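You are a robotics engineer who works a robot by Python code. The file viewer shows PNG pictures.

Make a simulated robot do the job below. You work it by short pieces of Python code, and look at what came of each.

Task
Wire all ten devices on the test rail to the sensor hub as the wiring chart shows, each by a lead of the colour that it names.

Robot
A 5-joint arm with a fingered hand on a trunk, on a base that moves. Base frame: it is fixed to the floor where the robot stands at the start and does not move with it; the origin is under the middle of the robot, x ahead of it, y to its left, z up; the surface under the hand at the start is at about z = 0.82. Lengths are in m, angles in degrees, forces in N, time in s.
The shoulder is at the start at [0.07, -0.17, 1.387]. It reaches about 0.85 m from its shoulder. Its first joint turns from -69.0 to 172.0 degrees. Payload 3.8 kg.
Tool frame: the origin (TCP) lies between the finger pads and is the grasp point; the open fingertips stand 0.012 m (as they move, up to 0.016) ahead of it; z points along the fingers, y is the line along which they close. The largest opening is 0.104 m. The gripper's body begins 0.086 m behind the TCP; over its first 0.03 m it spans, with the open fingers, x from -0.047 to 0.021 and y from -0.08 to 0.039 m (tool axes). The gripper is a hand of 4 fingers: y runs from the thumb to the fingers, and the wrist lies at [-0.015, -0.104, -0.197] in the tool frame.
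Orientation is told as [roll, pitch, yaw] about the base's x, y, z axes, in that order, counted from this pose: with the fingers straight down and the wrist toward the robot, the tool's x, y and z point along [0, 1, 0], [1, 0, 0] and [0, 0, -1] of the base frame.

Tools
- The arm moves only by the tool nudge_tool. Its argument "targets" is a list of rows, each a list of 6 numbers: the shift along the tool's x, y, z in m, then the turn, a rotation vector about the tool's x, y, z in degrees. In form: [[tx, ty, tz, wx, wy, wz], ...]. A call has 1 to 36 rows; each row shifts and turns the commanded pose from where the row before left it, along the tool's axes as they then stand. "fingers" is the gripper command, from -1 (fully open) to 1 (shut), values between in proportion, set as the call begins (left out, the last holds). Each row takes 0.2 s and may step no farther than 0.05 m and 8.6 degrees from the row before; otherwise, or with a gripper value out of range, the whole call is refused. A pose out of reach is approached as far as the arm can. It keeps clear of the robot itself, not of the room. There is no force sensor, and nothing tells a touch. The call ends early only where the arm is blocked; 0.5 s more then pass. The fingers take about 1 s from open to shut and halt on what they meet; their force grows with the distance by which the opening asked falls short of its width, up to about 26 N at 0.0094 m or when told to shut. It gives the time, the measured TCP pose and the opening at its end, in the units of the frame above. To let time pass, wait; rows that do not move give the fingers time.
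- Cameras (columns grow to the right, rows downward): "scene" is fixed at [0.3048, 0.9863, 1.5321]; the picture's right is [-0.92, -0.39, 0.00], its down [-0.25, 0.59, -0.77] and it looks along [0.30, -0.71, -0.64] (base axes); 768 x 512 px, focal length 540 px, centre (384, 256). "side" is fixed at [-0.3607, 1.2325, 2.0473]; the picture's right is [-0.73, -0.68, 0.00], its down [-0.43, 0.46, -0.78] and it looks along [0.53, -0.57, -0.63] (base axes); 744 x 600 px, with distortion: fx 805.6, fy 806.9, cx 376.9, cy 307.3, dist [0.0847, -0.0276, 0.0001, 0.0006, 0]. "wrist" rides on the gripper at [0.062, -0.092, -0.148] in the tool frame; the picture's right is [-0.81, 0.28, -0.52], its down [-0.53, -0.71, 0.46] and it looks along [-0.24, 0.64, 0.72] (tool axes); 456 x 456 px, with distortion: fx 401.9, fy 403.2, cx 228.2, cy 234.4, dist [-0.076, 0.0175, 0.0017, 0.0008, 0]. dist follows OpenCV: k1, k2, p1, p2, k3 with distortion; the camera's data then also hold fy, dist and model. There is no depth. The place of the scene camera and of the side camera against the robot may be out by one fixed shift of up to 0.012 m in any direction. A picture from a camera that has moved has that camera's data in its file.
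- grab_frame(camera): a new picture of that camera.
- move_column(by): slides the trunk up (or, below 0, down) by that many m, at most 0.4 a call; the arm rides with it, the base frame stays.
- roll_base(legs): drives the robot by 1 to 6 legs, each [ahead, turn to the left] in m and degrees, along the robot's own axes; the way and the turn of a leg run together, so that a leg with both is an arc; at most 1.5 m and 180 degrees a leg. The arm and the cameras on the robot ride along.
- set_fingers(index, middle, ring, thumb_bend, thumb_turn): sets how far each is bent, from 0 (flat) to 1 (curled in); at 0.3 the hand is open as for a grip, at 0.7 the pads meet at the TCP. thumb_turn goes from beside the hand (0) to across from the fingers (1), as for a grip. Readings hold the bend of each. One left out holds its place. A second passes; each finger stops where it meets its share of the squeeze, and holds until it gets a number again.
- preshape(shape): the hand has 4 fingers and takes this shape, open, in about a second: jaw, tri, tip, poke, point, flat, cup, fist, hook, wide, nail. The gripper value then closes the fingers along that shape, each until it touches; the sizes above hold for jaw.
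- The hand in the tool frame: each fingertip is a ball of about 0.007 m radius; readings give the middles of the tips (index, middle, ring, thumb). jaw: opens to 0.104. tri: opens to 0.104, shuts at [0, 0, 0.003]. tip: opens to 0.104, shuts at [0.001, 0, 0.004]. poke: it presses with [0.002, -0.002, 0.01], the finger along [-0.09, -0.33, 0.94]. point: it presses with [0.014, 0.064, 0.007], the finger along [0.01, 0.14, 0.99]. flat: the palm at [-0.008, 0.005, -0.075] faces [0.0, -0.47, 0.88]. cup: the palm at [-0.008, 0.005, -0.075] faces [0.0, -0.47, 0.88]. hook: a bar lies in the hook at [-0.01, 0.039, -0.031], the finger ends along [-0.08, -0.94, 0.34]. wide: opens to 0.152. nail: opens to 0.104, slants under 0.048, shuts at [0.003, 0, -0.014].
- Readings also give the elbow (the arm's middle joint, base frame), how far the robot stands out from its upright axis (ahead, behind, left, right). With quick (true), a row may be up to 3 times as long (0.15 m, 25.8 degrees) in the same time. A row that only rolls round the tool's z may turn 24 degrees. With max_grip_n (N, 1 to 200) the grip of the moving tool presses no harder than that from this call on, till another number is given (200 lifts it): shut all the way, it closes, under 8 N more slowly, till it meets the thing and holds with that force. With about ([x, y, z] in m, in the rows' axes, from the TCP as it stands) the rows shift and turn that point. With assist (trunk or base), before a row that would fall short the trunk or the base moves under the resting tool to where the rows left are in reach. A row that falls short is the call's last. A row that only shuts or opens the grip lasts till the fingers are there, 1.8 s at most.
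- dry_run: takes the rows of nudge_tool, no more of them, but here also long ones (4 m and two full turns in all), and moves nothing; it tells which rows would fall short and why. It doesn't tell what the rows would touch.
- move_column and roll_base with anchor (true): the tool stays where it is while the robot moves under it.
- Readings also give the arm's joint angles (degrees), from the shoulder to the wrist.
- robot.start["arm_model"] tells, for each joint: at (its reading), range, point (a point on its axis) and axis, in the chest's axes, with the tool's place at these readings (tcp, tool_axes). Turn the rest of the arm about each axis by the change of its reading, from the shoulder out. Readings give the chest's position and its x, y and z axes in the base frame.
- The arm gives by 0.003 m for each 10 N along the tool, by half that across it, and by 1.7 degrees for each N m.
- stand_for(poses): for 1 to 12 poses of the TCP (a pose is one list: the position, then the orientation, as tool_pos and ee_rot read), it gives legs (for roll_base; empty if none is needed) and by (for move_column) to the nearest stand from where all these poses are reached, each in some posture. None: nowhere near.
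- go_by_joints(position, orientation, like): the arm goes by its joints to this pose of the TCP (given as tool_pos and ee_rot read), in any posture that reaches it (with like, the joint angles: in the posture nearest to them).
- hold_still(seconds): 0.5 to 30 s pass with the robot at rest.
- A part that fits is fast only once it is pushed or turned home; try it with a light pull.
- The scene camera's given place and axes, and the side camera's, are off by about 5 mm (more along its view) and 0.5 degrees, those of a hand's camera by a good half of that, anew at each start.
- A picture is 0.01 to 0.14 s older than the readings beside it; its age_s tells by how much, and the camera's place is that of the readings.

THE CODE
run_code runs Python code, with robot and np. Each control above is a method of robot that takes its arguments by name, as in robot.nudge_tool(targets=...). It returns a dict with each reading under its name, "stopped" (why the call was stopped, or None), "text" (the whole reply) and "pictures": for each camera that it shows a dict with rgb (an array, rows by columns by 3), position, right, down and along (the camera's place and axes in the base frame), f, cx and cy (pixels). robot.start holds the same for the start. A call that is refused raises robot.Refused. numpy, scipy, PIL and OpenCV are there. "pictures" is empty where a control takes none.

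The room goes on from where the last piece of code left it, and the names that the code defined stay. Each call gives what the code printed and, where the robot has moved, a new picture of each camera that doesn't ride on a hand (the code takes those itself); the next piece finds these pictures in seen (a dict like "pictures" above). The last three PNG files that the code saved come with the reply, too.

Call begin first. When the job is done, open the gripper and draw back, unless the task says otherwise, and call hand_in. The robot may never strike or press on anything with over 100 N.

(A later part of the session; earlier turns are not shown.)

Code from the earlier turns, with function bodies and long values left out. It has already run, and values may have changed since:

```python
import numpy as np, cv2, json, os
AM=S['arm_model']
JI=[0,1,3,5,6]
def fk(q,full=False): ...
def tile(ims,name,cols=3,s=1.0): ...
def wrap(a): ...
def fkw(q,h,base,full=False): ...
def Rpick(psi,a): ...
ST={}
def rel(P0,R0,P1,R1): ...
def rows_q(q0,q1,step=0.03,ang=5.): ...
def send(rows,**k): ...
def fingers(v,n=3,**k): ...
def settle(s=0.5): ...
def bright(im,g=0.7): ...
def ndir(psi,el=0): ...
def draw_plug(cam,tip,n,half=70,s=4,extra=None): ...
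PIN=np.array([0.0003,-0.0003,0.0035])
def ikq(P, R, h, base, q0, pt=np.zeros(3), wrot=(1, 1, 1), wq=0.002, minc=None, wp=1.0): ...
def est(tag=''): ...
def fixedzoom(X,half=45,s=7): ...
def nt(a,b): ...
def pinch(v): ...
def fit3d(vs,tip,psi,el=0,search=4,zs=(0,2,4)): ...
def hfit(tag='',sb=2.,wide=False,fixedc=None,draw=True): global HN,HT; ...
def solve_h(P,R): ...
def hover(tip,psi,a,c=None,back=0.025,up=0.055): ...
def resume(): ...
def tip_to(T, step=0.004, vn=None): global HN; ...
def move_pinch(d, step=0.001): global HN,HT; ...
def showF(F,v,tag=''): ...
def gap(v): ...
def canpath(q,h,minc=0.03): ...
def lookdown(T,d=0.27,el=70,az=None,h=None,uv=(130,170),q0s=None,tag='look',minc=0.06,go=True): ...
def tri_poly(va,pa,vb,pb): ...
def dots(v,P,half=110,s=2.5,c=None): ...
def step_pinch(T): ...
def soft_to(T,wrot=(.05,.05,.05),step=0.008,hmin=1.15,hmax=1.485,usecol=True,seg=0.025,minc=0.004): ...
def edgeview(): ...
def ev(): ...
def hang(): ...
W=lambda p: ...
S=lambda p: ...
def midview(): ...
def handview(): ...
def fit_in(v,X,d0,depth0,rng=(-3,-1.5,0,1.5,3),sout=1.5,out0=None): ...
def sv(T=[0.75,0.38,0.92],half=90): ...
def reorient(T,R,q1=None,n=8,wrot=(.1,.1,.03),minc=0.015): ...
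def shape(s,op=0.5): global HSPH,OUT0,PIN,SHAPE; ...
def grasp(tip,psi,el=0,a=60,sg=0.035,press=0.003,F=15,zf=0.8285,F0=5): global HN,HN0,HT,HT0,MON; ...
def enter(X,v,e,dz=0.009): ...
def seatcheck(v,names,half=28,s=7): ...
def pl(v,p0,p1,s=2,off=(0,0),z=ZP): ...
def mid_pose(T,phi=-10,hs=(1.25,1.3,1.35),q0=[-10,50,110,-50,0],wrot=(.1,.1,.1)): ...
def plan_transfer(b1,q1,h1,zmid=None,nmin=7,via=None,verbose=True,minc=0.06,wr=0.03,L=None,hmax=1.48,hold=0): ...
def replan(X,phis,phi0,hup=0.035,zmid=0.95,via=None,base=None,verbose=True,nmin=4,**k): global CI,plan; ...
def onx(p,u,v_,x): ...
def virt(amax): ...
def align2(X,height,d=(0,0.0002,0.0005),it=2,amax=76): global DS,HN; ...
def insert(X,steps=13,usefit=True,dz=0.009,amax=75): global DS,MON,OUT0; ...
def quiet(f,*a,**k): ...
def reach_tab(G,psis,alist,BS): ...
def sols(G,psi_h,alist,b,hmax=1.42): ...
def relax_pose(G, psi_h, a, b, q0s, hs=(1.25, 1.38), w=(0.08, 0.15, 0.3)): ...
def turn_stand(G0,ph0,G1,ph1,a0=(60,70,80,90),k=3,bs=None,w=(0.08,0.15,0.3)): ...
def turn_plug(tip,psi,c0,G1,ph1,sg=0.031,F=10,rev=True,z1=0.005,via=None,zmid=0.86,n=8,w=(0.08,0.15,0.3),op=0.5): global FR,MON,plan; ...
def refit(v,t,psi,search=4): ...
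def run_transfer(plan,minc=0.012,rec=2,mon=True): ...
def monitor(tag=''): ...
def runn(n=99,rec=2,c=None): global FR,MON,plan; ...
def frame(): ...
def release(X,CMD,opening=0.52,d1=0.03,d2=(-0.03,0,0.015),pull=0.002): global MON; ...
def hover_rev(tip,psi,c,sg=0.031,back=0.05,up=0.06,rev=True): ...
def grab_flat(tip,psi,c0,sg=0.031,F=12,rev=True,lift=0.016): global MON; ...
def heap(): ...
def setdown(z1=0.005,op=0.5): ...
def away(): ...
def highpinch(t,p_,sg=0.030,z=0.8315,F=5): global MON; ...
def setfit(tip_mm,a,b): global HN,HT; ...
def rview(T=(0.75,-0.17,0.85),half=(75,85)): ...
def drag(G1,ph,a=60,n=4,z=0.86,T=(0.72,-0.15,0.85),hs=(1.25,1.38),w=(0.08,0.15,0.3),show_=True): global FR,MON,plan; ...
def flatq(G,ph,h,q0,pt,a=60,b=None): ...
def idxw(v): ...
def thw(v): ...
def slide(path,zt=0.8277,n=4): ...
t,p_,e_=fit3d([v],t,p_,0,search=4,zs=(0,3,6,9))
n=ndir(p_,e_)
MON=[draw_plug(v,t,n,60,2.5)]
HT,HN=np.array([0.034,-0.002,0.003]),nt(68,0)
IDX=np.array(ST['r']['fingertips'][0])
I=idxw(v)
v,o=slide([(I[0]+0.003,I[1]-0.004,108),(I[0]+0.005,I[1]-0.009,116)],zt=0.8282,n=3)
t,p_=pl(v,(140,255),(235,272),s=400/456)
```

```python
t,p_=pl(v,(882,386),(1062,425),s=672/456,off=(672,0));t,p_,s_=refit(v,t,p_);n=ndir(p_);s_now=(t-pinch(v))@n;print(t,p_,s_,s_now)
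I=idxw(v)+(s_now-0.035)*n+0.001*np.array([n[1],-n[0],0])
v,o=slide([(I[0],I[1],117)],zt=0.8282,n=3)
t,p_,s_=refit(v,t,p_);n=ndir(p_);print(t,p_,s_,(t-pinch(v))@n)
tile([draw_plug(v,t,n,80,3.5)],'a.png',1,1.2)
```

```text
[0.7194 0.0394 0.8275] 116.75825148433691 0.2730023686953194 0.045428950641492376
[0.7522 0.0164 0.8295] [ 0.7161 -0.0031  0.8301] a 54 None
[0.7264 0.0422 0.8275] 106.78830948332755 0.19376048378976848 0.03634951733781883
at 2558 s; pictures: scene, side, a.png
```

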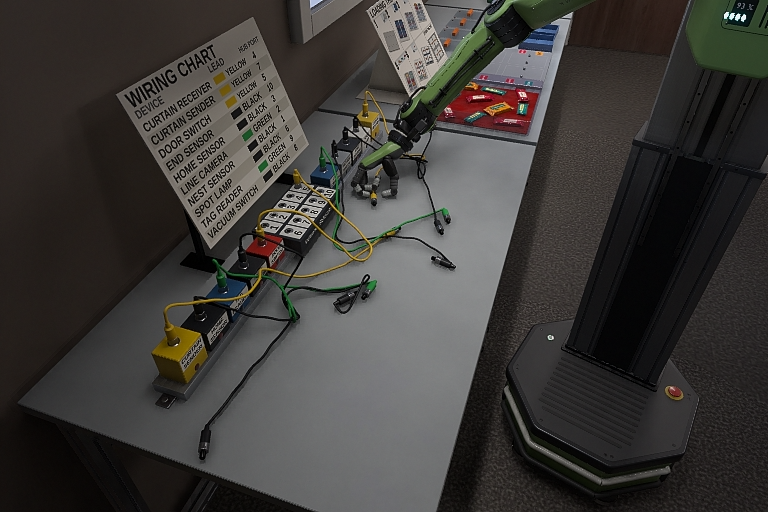

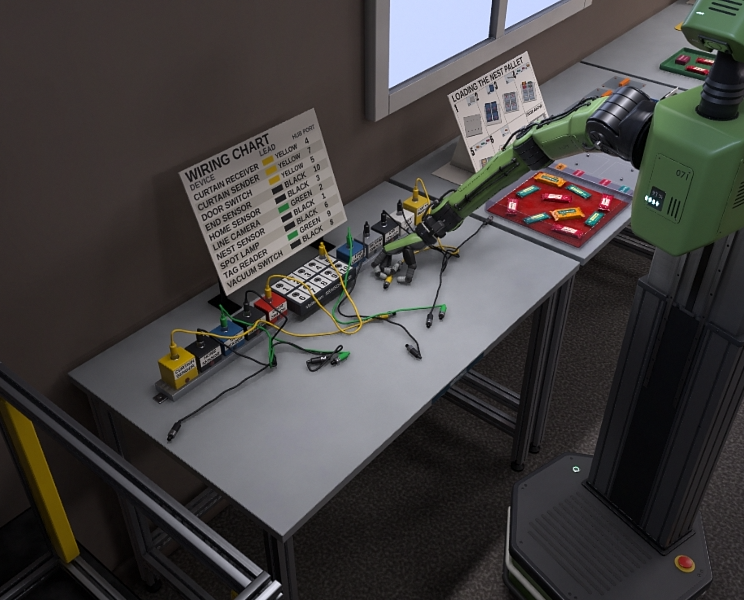

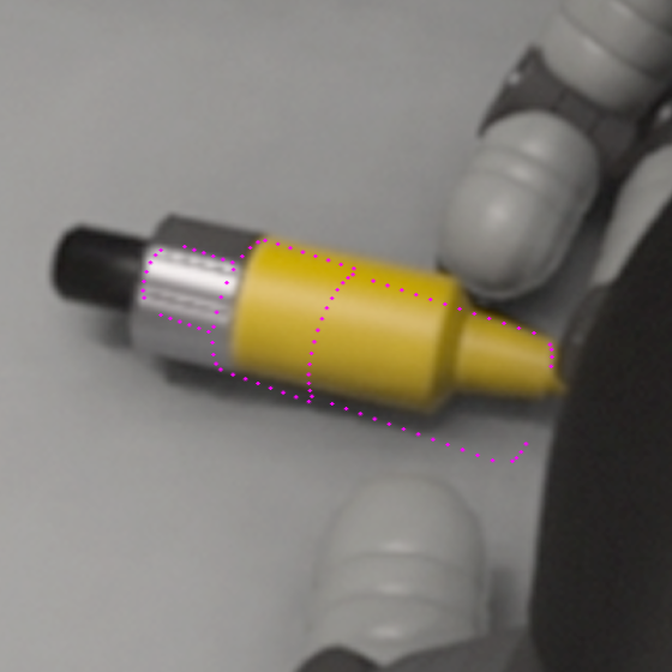

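```python
v,o=slide([(0.735,-0.002,112),(0.718,-0.012,112)],zt=0.8288,n=4)
P0,R0=fkw(ST['q'],ST['h'],ST['base']);I=P0+R0@IDX
qn,e,a_=flatq(I+[0.04,0.024,0.0005],112,ST['h'],ST['q'],IDX);print(e,a_,np.round(qn-ST['q'],1));row=rel(*fk(ST['q']),*fk(qn));print(np.round(row,3))
qm,e,a_=flatq(I+[0.02,0.012,0.0005],112,ST['h'],ST['q'],IDX);pm=fkw((qn+ST['q'])/2,ST['h'],ST['base']);print('mid',pm[0]+pm[1]@IDX)
tile(o,'a.png',2,1.4)
```

```text
[0.741  0.0045 0.8433] [ 0.7046 -0.0145  0.8409] a 28 None
STOPPED stopped in row 2: the arm was blocked; the commanded pose is now the measured one
[0.7473 0.0044 0.8438] [ 0.711  -0.0147  0.841 ] a 25 stopped in row 2: the arm was blocked; the commanded pose is now the measured one
1.3591162664178824 44.480382192037645 [ -6.7   5.9  19.5 -29.3   5.3]
[  0.      0.047   0.006  -3.246 -12.332   7.211]
mid [0.7696 0.0166 0.8413]
at 2563 s; pictures: scene, side, a.png
```

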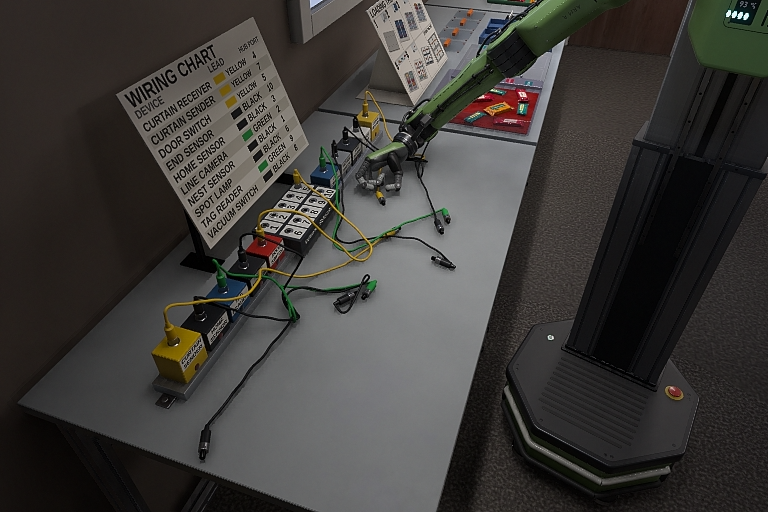

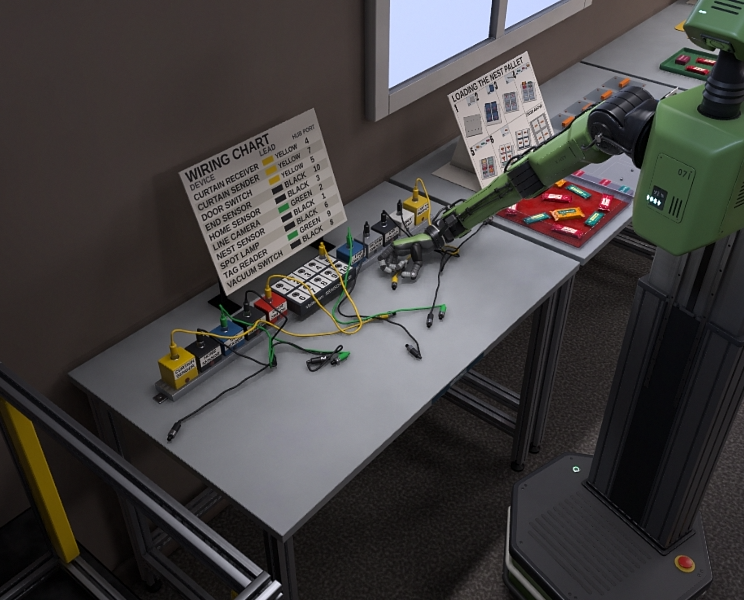

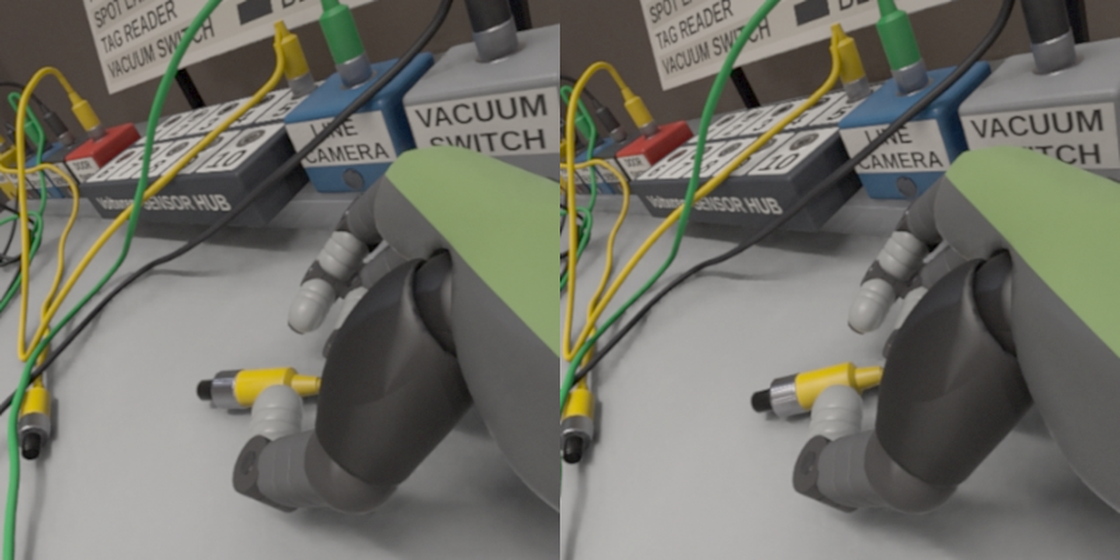

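```python
v=est();t,p_=pl(v,(755,402),(882,375),s=560/456,off=(560,0));t,p_,s_=refit(v,t,p_);n=ndir(p_);print(t,p_,s_,(t-pinch(v))@n,idxw(v),thw(v),np.round(ST['q']),ST['h'])
print([np.round(v['Pm']+v['Rm']@x,3) for x in v['tips']])
for ph in (105,115,125):
    G=t-0.034*n+0.004*np.array([n[1],-n[0],0]);G[2]=0.8285
    en=relax_pose(G,ph,60,ST['base'],[ST['q'],[-33,59,76,-3,121]],w=(1,0.3,0.3));print(ph,np.round(en['q']),round(en['h'],3),np.round(en['er'],1))
tile([draw_plug(v,t,n,80,3.5),cv2.resize(fixedzoom(pinch(v),40)[0],(560,560))],'a.png',2,1.2)
```

```text
[0.702  0.0353 0.8275] 128.76773296508367 0.2562940776867114 0.048660573965136934 [0.7473 0.0043 0.8437] [ 0.711  -0.0148  0.841 ] [-16.  45.  27.  54. 114.] 1.3648
[array([0.747, 0.004, 0.844]), array([ 0.741, -0.037,  0.849]), array([ 0.744, -0.054,  0.843]), array([ 0.711, -0.015,  0.841])]
105 [-27.  47.  60.   0. 109.] 1.404 [0.  0.1 0.1]
115 [-36.  56.  67.   6. 113.] 1.358 [ 0.  0. -0.]
125 [-40.  62.  67.  15. 113.] 1.328 [ 0.  0. -0.]
at 2563 s; pictures: a.png
```

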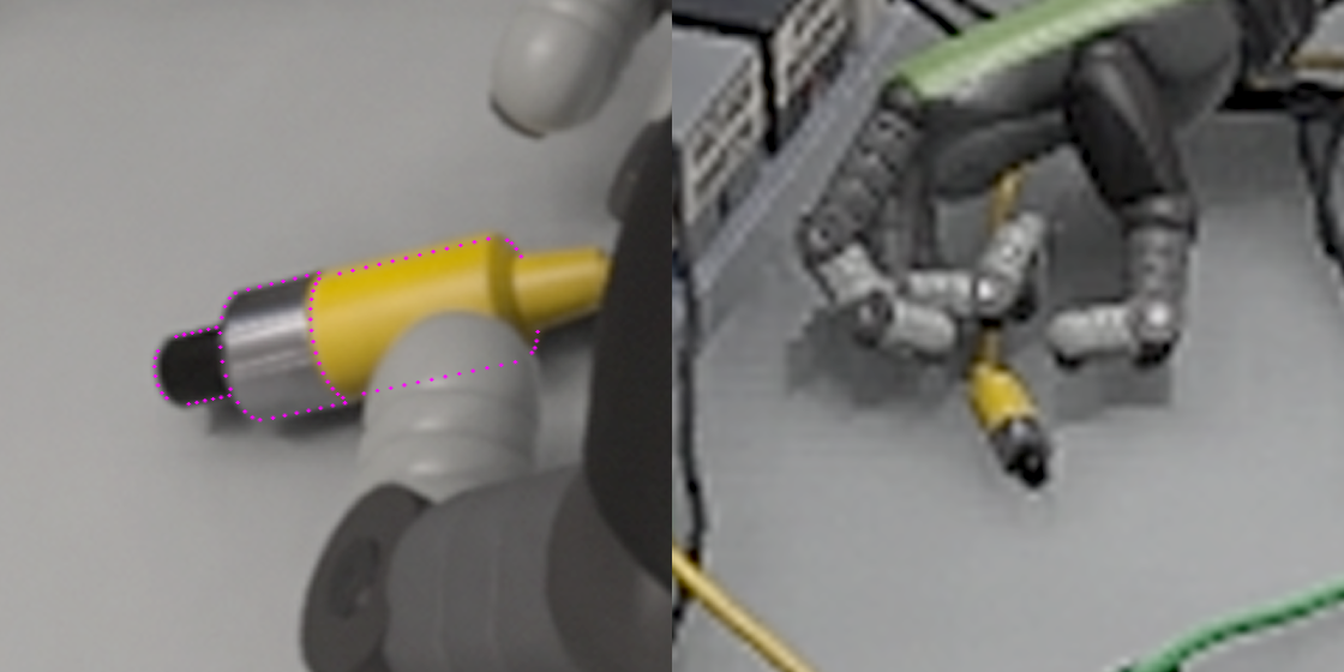

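```python
ph=114;G=t-0.027*n+0.012*np.array([n[1],-n[0],0]);G[2]=0.829
qT,e,aT=flatq(G,ph,ST['h'],np.array([-35,55,66,5,113.]),PIN);print(np.round(qT),e,aT)
q0=ST['q'].copy();P0,R0=fkw(q0,ST['h'],ST['base']);PT,RT=fkw(qT,ST['h'],ST['base']);I0,I1=P0+R0@IDX,PT+RT@IDX;rows=[];q=q0
for u in (0.2,0.4,0.6,0.8,1.0):
    qr=q0+(qT-q0)*u;Rr=fkw(qr,ST['h'],ST['base'])[1];a_=np.radians(np.degrees(np.arcsin(-Rr[2,2])))
    Iu=I0+(I1-I0)*min(1,u*2.0);Iu[2]=max(I1[2],0.829+0.032*np.cos(a_)-0.026*np.sin(a_))
    qn,ep,er=ikq(Iu,Rr,ST['h'],ST['base'],qr,pt=IDX,wrot=(.2,.2,.2),wq=0.05);rw=rel(*fk(q),*fk(qn));rows.append(rw);q=qn;p,R=fkw(qn,ST['h'],ST['base'])
    print(np.round(qn),np.round(p+R@IDX,4),'a %.0f'%np.degrees(np.arcsin(-R[2,2])),'roll %.1f'%np.degrees(R[2,1]),'rot %.1f'%np.linalg.norm(rw[3:]))
```

```text
[-29.  51.  56.  18. 114.] 0.334607190086578 49.72310421642249
Traceback (most recent call last):
  File "code273", line 5, in <module>
    qr=q0+(qT-q0)*u;Rr=fkw(qr,ST['h'],ST['base'])[1];a_=np.radians(np.degrees(np.arcsin(-Rr[2,2])))
                       ~~~^^^^^^^^^^^^^^^^^^^^^^^
  File "code5", line 37, in fkw
    p,R,pts=fk(q,True);Rb=Rz(base[2]);o=np.array([base[0],base[1],h])
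            ~~^^^^^^^^
  File "code3", line 27, in fk
    pts.append(R@PT[i]+t)
               ~^~~~~~
ValueError: matmul: Input operand 1 does not have enough dimensions (has 0, gufunc core with signature (n?,k),(k,m?)->(n?,m?) requires 1)
at 2563 s; pictures: none, as the robot has not moved
```

```python
PT=np.array(AM['point'])[JI];v=est();print(ST['dP']*1000)
def plan_swing(qT):
    q0=ST['q'].copy();Pa,Ra=fkw(q0,ST['h'],ST['base']);Pb,Rb_=fkw(qT,ST['h'],ST['base']);I0,I1=Pa+Ra@IDX,Pb+Rb_@IDX;rows=[];q=q0
    for u in (0.25,0.5,0.75,1.0):
        qr=q0+(qT-q0)*u;Rr=fkw(qr,ST['h'],ST['base'])[1];a_=np.arcsin(-Rr[2,2])
        Iu=I0+(I1-I0)*min(1,u*2.0);Iu[2]=max(I1[2],0.829+0.032*np.cos(a_)-0.026*np.sin(a_))
        qn,ep,er=ikq(Iu,Rr,ST['h'],ST['base'],qr,pt=IDX,wrot=(.2,.2,.2),wq=0.05);rw=rel(*fk(q),*fk(qn));rows.append(rw);q=qn;p,R=fkw(qn,ST['h'],ST['base'])
        print(np.round(qn),np.round(p+R@IDX,4),'a %.0f'%np.degrees(np.arcsin(-R[2,2])),'roll %.1f'%np.degrees(R[2,1]),'rot %.1f'%np.linalg.norm(rw[3:]))
    return rows,q
ph=112;G=t-0.027*n+0.012*np.array([n[1],-n[0],0]);G[2]=0.8295
qT,ep,er=ikq(G,Rpick(ph,57),ST['h'],ST['base'],np.array([-35,55,66,5,113.]),pt=PIN,wrot=(.3,.3,.3));print(np.round(qT),ep,er)
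rows,qe=plan_swing(qT)
```

```text
[-1.4961  0.1691 -0.324 ]
[-32.  53.  64.   6. 113.] [-0.0014 -0.0011  0.0013] [-0.1361  0.0209 -0.0151]
[-22.  47.  39.  42. 114.] [0.7461 0.0166 0.8379] a 38 roll 2.2 rot 5.7
[-25.  49.  49.  29. 114.] [0.7463 0.0292 0.8335] a 44 roll 1.0 rot 6.5
[-29.  51.  57.  17. 113.] [0.7463 0.0292 0.8291] a 51 roll 0.2 rot 6.7
[-32.  53.  64.   6. 113.] [0.7463 0.0292 0.8289] a 57 roll 0.1 rot 6.5
at 2563 s; pictures: none, as the robot has not moved
```

```python
r=send(rows);settle();v=est();print(r['stopped'],idxw(v),thw(v))
tile([cv2.resize(dots(v,pinch(v),80,3.5),(560,560)),cv2.resize(bright(v['rgb'],0.6),(560,560))],'a.png',2,1.2)
```

```text
None [0.7478 0.0289 0.8289] [0.7091 0.0128 0.8304]
at 2565 s; pictures: scene, side, a.png
```

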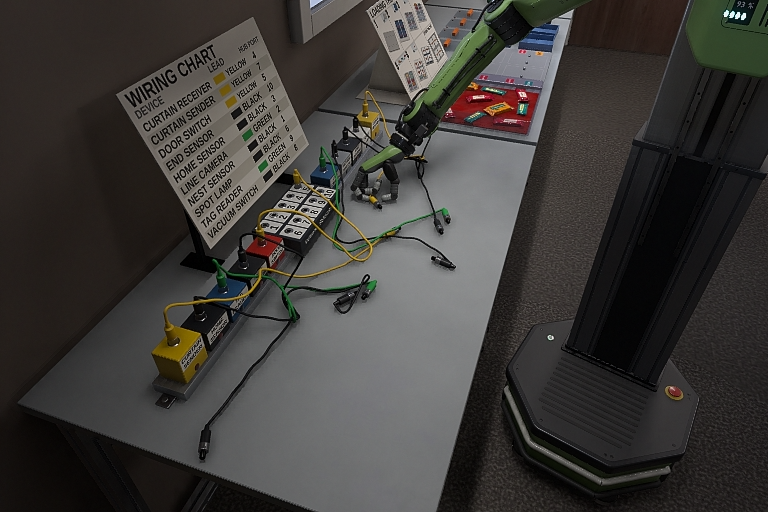

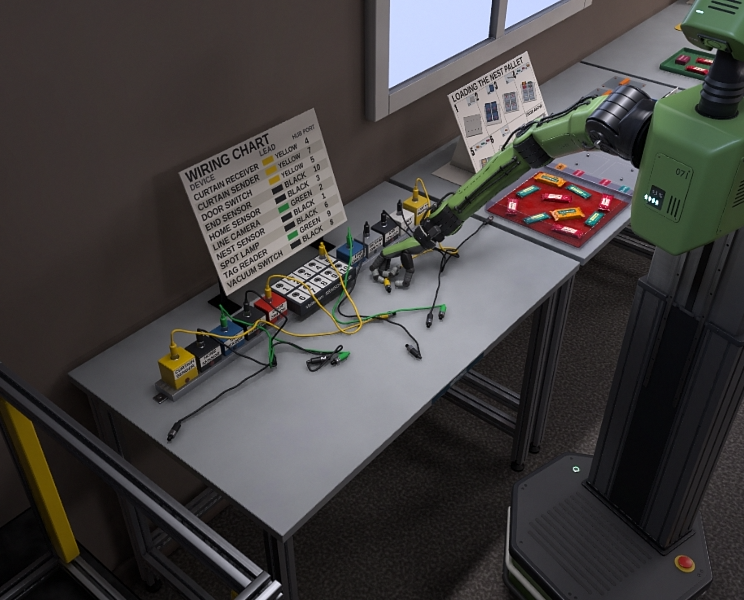

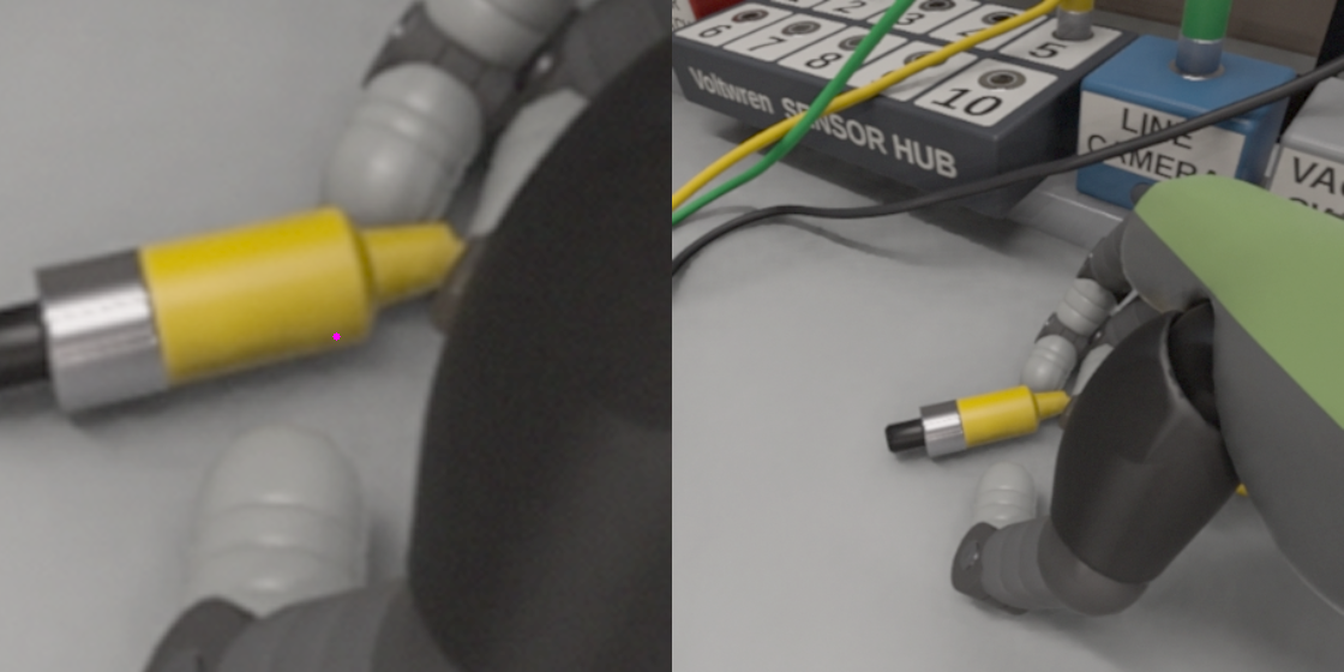

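```python
fingers(1.0,7,max_grip_n=5);settle();v=est();print(ST['r']['opening'],pinch(v))
tile([cv2.resize(dots(v,pinch(v),80,3.5),(560,560))],'a.png',2,1.0)
h_=ST['h'];q=ST['q']
for (x,y,ph) in [(0.735,0.01,95),(0.745,0.005,70),(0.75,0.0,45),(0.755,-0.005,20),(0.76,-0.005,3)]:
    q,e,a_=flatq(np.array([x,y,0.832]),ph,h_,q,PIN);print(ph,np.round(q),round(e,2),round(a_))
```

```text
0.0133 [0.7286 0.0212 0.8279]
95 [-36.  56.  80. -27. 122.] 0.01 68
70 [-30.  51.  83. -48. 136.] 0.01 66
45 [-20.  46.  80. -68. 146.] 0.01 63
20 [ -7.  41.  71. -84. 156.] 0.01 61
3 [  4.  39.  58. -91. 163.] 0.01 60
at 2568 s; pictures: scene, side, a.png
```

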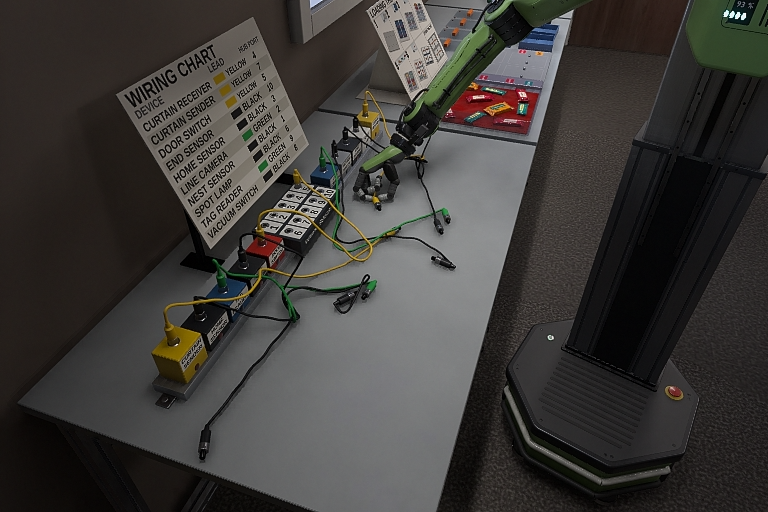

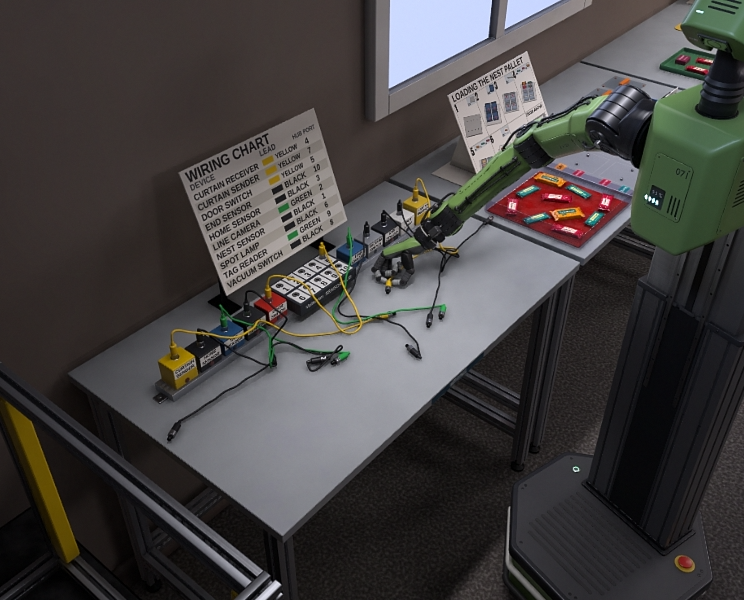

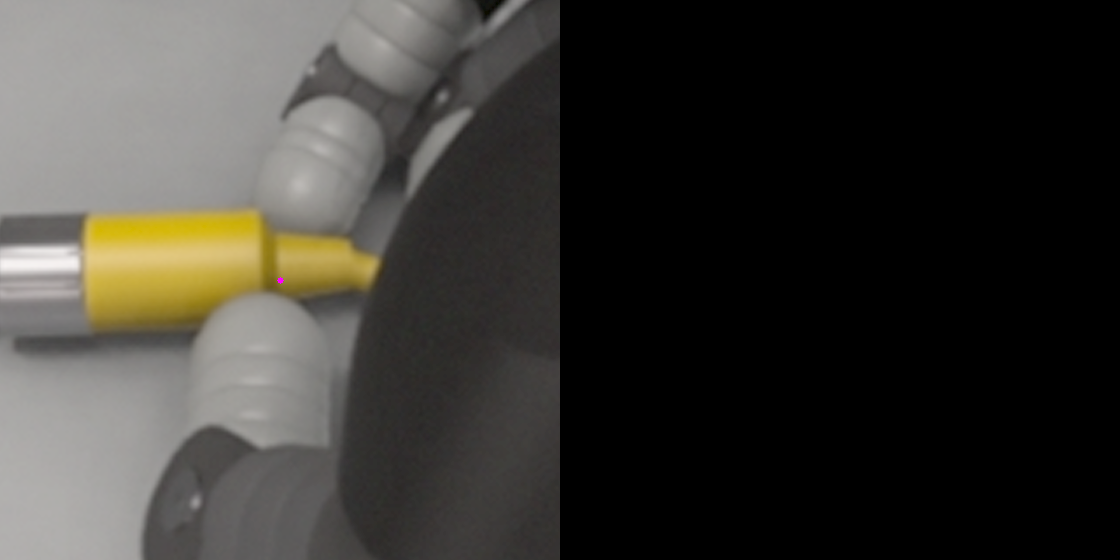

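```python
def slide2(path,pt,zt,n=4,amin=50):
    out=[]
    for (x,y,ph) in path:
        v=est();Pa,Ra=fkw(ST['q'],ST['h'],ST['base']);I=Pa+Ra@pt;off=I-(v['Pm']+v['Rm']@pt);ph0=np.degrees(np.arctan2(Ra[1,1],Ra[0,1]))+90;T=np.array([x,y,zt])+off;q=ST['q'].copy();rows=[]
        for j in range(1,n+1):
            Gj=I+(T-I)*j/n;Gj[2]=T[2];qn,e,a_=flatq(Gj,ph0+wrap(ph-ph0)*j/n,ST['h'],q,pt);assert e<1.5 and a_>amin,(e,a_);rows+=list(rows_q(q,qn,0.01,3));q=qn
        r=send(rows);settle();v=est();print(np.round(pinch(v),4),'a %.0f'%a_,ST['r']['opening'],r['stopped']);out.append(cv2.resize(bright(v['rgb'],0.6),(400,400)))
        if r['stopped']: break
    return v,out
fingers(1.0,2,max_grip_n=8)
v,o=slide2([(0.735,0.01,95),(0.745,0.005,60),(0.75,-0.005,25),(0.755,-0.012,3)],PIN,0.8305,n=5);tile(o,'a.png',4,1.0)
```

```text
[0.7368 0.011  0.8307] a 68 0.0105 None
[0.7466 0.0031 0.8312] a 65 0.0102 None
[ 0.7507 -0.0063  0.8305] a 62 0.0097 None
[ 0.7546 -0.0144  0.8323] a 59 0.0096 None
at 2583 s; pictures: scene, side, a.png
```

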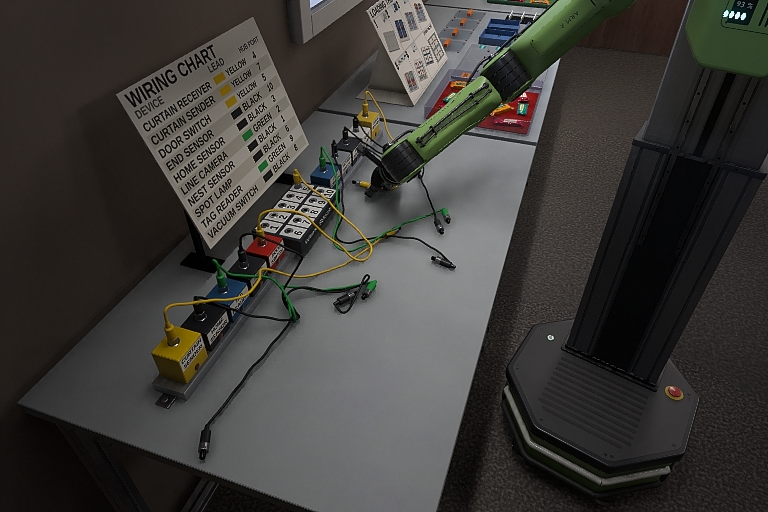

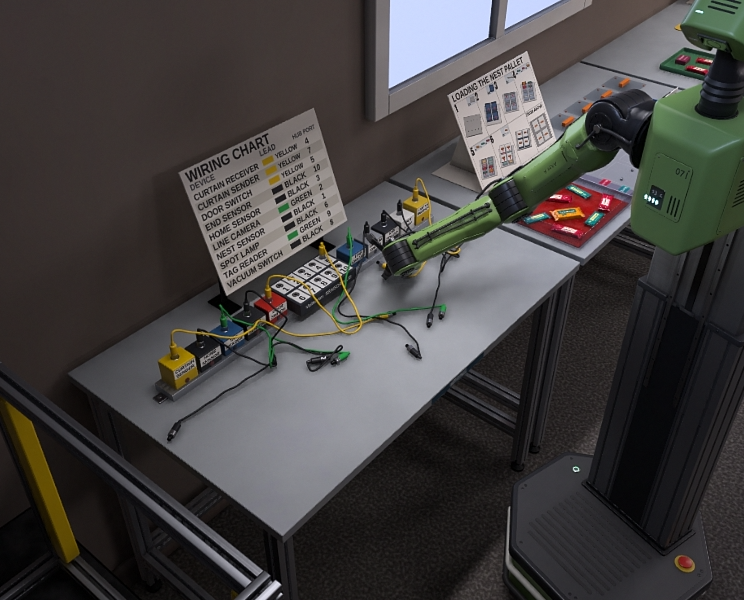

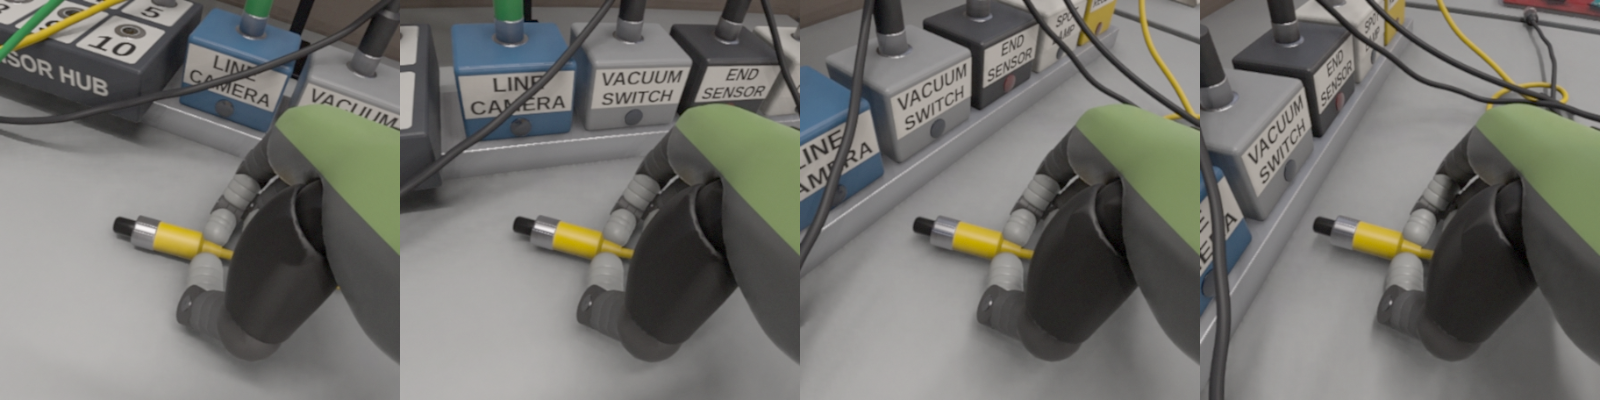

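```python
v,o=slide2([(0.772,-0.012,3)],PIN,0.8283,n=4)
t,p_=pl(v,(114,224),(200,248),s=400/456);t,p_,s_=refit(v,t,p_);print(t,p_,s_,(t-pinch(v))@ndir(p_))
fingers(0.62,4);v=est();o.append(cv2.resize(bright(v['rgb'],0.6),(400,400)));print(ST['r']['opening'])
v,o2=slide2([(0.779,-0.0115,3)],PIN,0.8283,n=3);tile(o+o2,'a.png',3,1.3)
```

```text
[ 0.7706 -0.013   0.8298] a 60 0.0082 None
[ 0.822  -0.0131  0.8275] 3.7923364273169407 0.22773910212012557 0.05133353258278865
0.0198
[ 0.776  -0.0098  0.828 ] a 61 0.0213 None
at 2589 s; pictures: scene, side, a.png
```

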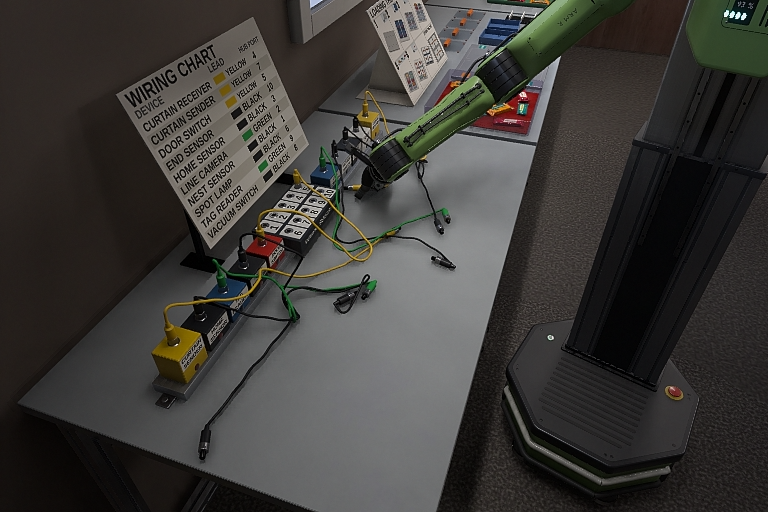

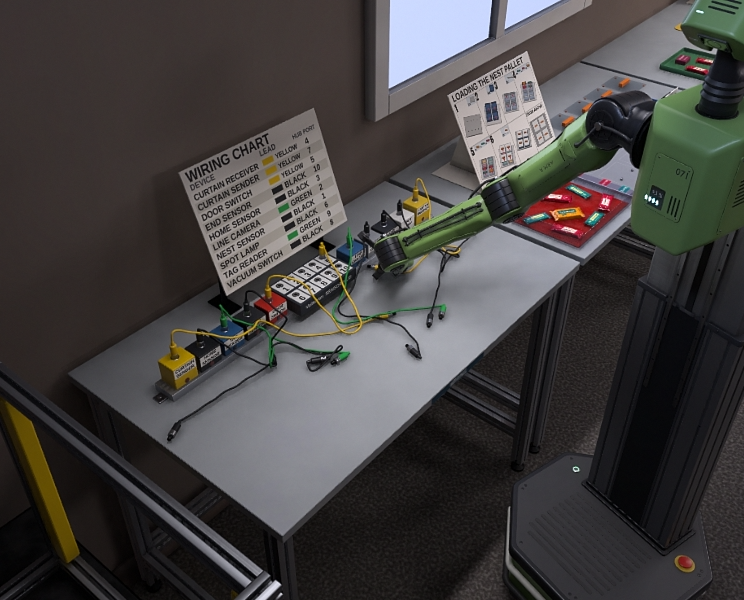

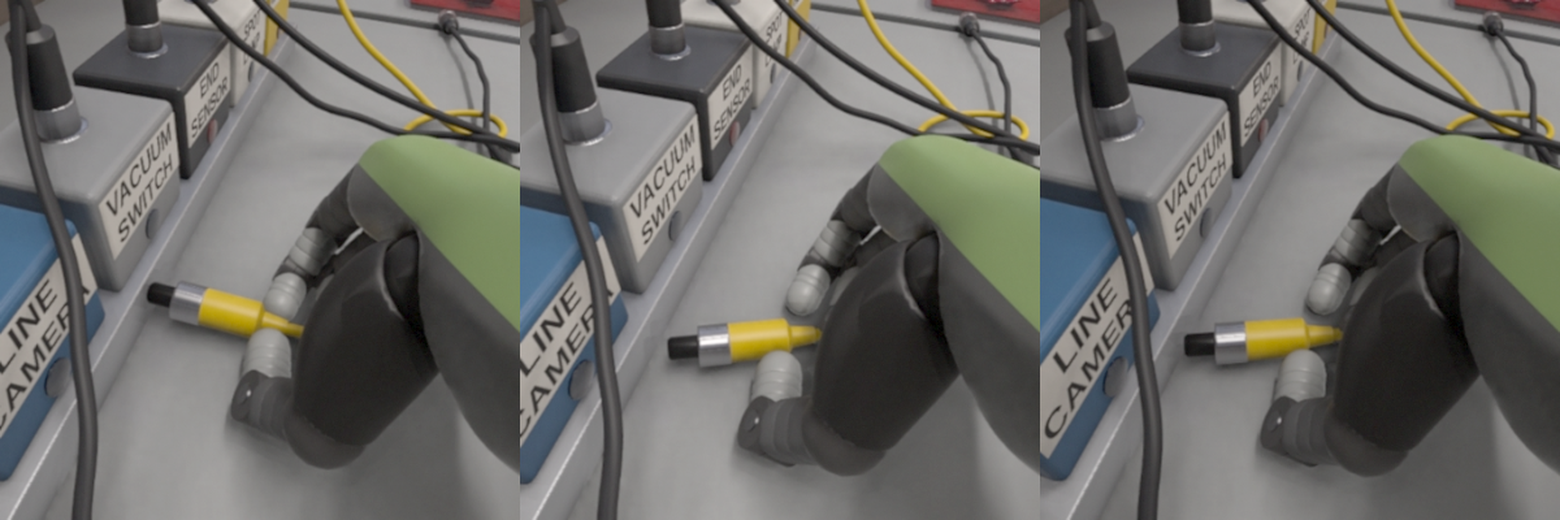

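```python
t,p_=pl(v,(1186,345),(1340,334),s=520/456,off=(1040,0));t,p_,s_=refit(v,t,p_);n=ndir(p_);nl=np.array([n[1],-n[0],0]);print(t,p_,s_)
for nm_,P_ in (('idx',idxw(v)),('th',thw(v))): print(nm_,'s %.1f lat %.1f'%((t-P_)@n*1000,(P_-t)@nl*1000),np.round(P_,4))
tile([draw_plug(v,t,n,80,3.5)],'a.png',1,1.2)
```

```text
[0.817  0.0118 0.8275] 26.694548541501803 0.2226490091124335
idx s 52.2 lat 17.9 [ 0.7784 -0.0277  0.8278]
th s 40.4 lat -16.2 [0.7736 0.008  0.8281]
at 2589 s; pictures: a.png
```

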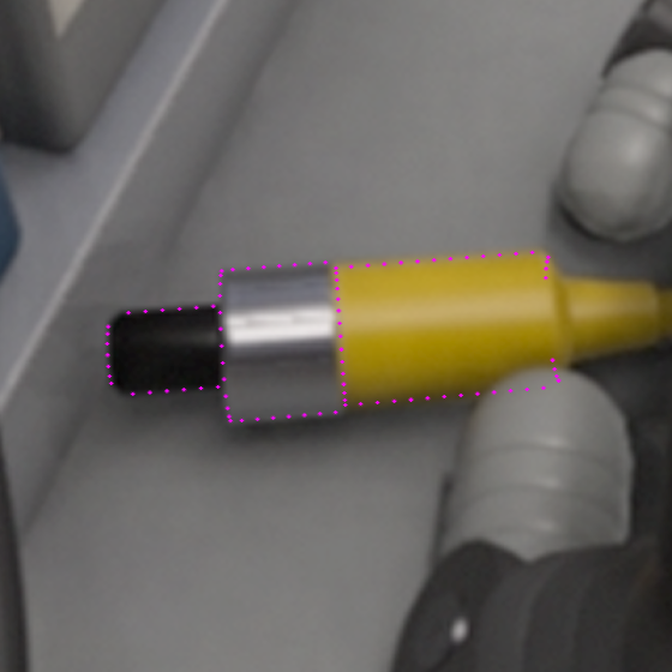

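```python
G1_=t-0.041*n;G2_=t-0.034*n
v,o=slide2([(G1_[0],G1_[1],24),(G2_[0],G2_[1],26)],PIN,0.8283,n=3)
t2,p2,s_=refit(v,t,p_);n=ndir(p2);nl=np.array([n[1],-n[0],0]);print(t2,p2,s_)
for nm_,P_ in (('idx',idxw(v)),('th',thw(v))): print(nm_,'s %.1f lat %.1f'%((t2-P_)@n*1000,(P_-t2)@nl*1000),np.round(P_,4))
tile(o+[cv2.resize(draw_plug(v,t2,n,80,3.5),(400,400))],'a.png',3,1.3)
```

```text
[ 0.7807 -0.0078  0.8278] a 61 0.0196 None
[ 0.7884 -0.0046  0.8283] a 61 0.0196 None
[0.8125 0.0188 0.8275] 37.179126194266416 0.15845372971774682
idx s 36.1 lat 22.1 [ 0.7971 -0.0206  0.8273]
th s 30.5 lat -13.9 [0.7798 0.0115 0.8294]
at 2593 s; pictures: scene, side, a.png
```

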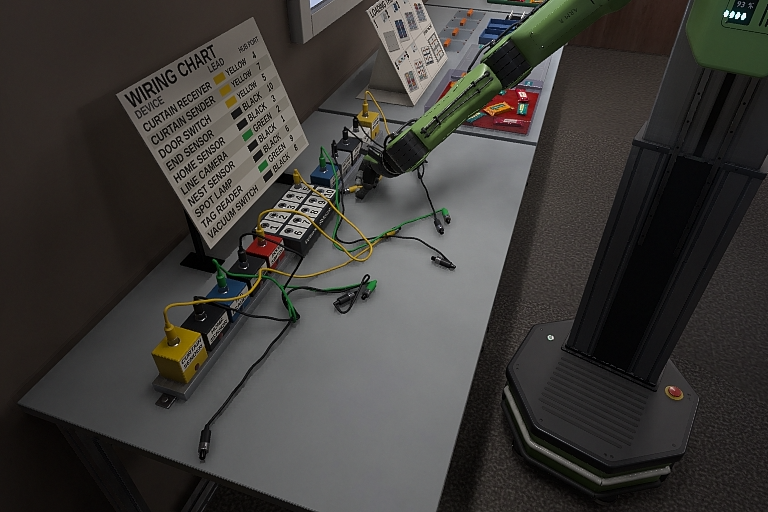

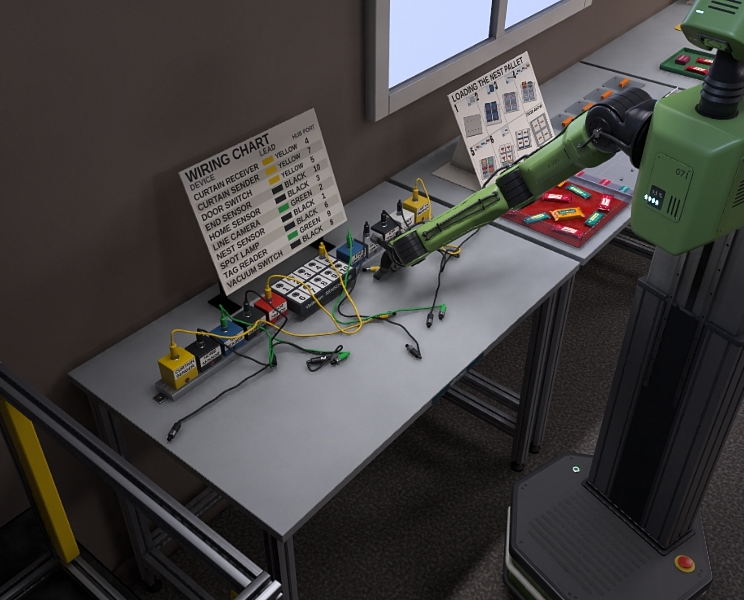

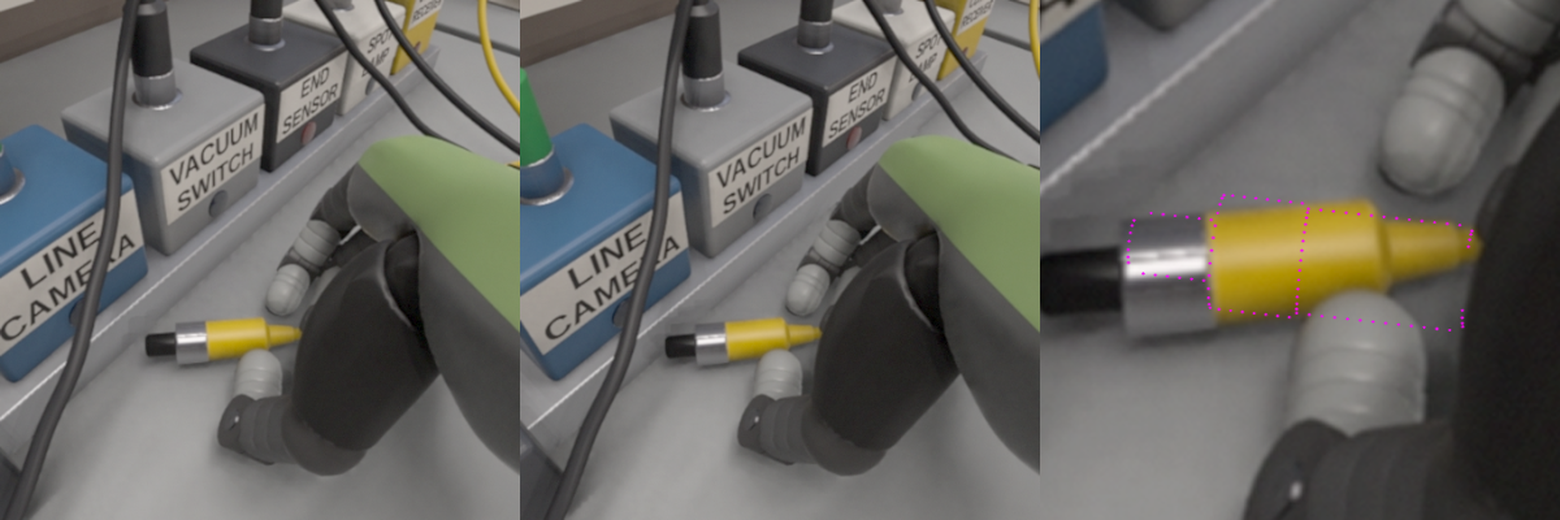

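```python
v,o=slide2([(0.772,-0.012,12),(0.776,-0.014,0),(0.785,-0.0135,0),(0.792,-0.013,1)],PIN,0.8283,n=3)
tile(o,'a.png',4,1.0)
```

```text
[ 0.7732 -0.0111  0.8274] a 60 0.0197 None
[ 0.7765 -0.0141  0.828 ] a 60 0.0197 None
[ 0.7828 -0.0125  0.8286] a 61 0.0204 None
[ 0.7916 -0.0129  0.8286] a 62 0.021 None
at 2601 s; pictures: scene, side, a.png
```

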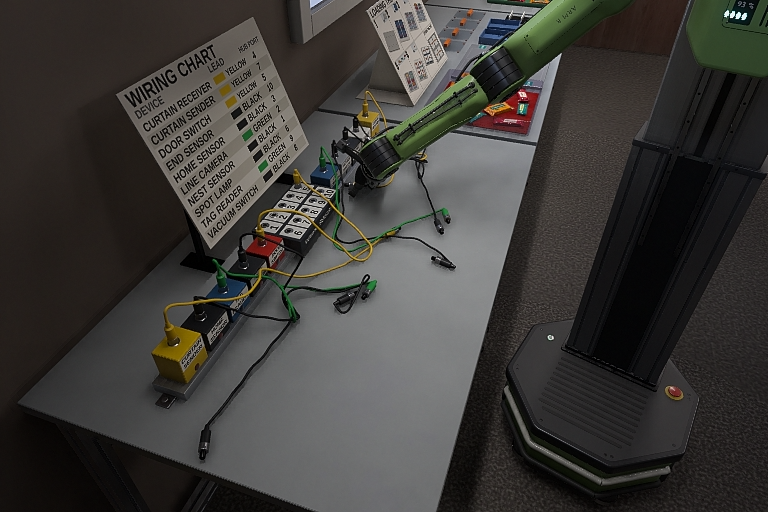

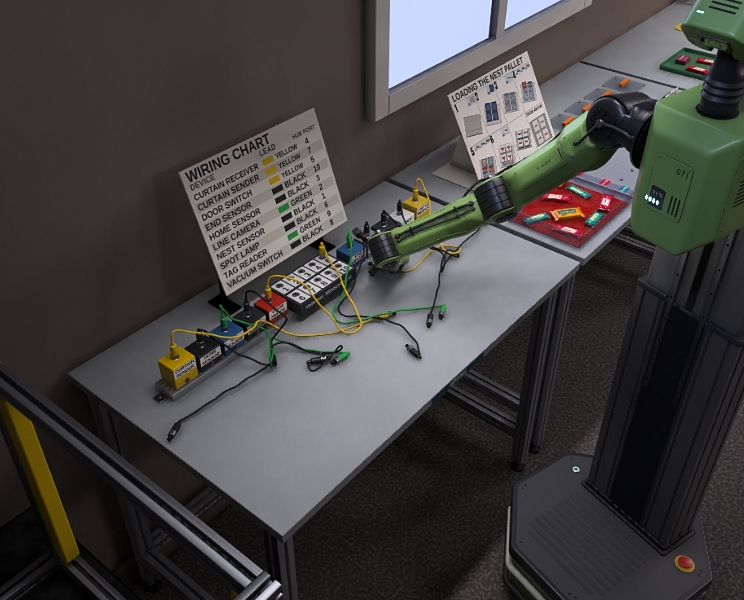

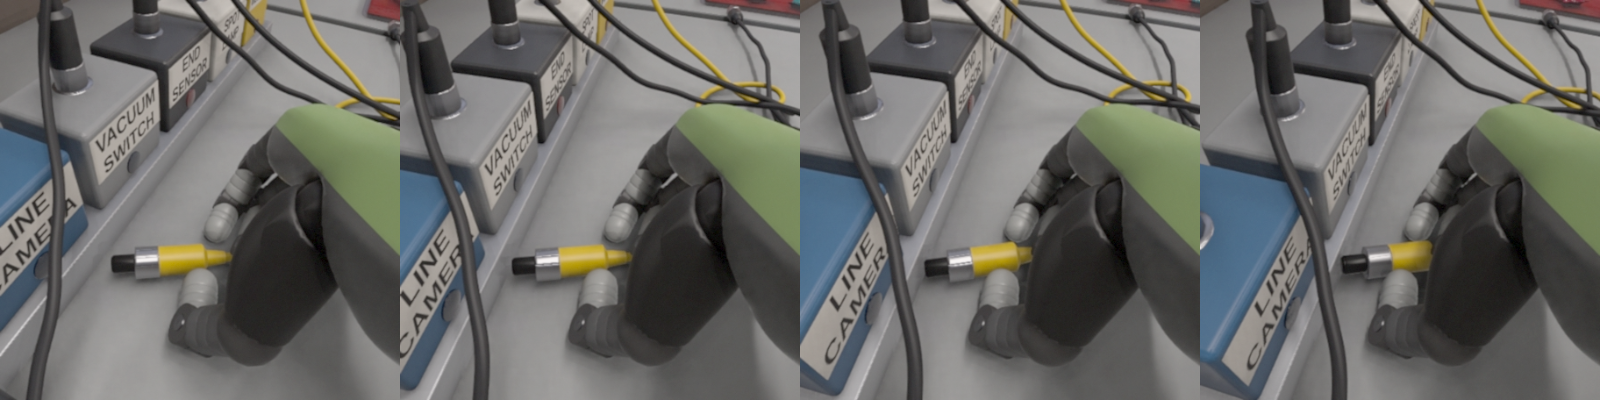

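```python
MON=[];fingers(1.0,6,max_grip_n=4);settle();v=est();print(ST['r']['opening']);MON.append(cv2.resize(dots(v,pinch(v),60,2.5),(300,300)))
v,o=slide2([(0.77,-0.013,12),(0.755,-0.008,35)],PIN,0.8285,n=4);MON.append(cv2.resize(dots(v,pinch(v),60,2.5),(300,300)))
fingers(1.0,4,max_grip_n=12);settle();v=est();MON.append(cv2.resize(dots(v,pinch(v),60,2.5),(300,300)))
HT,HN=np.array([0.032,-0.002,0.003]),nt(61,-4);HT0,HN0=HT.copy(),HN.copy();v=hfit('shut',sb=8,wide=True);HT0,HN0=HT.copy(),HN.copy();tile(MON,'b.png',4,1.3)
```

```text
0.011
[ 0.771  -0.0123  0.828 ] a 60 0.0088 None
[ 0.7552 -0.0067  0.828 ] a 62 0.0087 None
shut open 0.0069 tip [32.1 -7.1 -1.4] ab [65.7 -9.7] grip s 31.4 out -0.2 side 0.2 s 0.246
at 2608 s; pictures: scene, side, b.png
```

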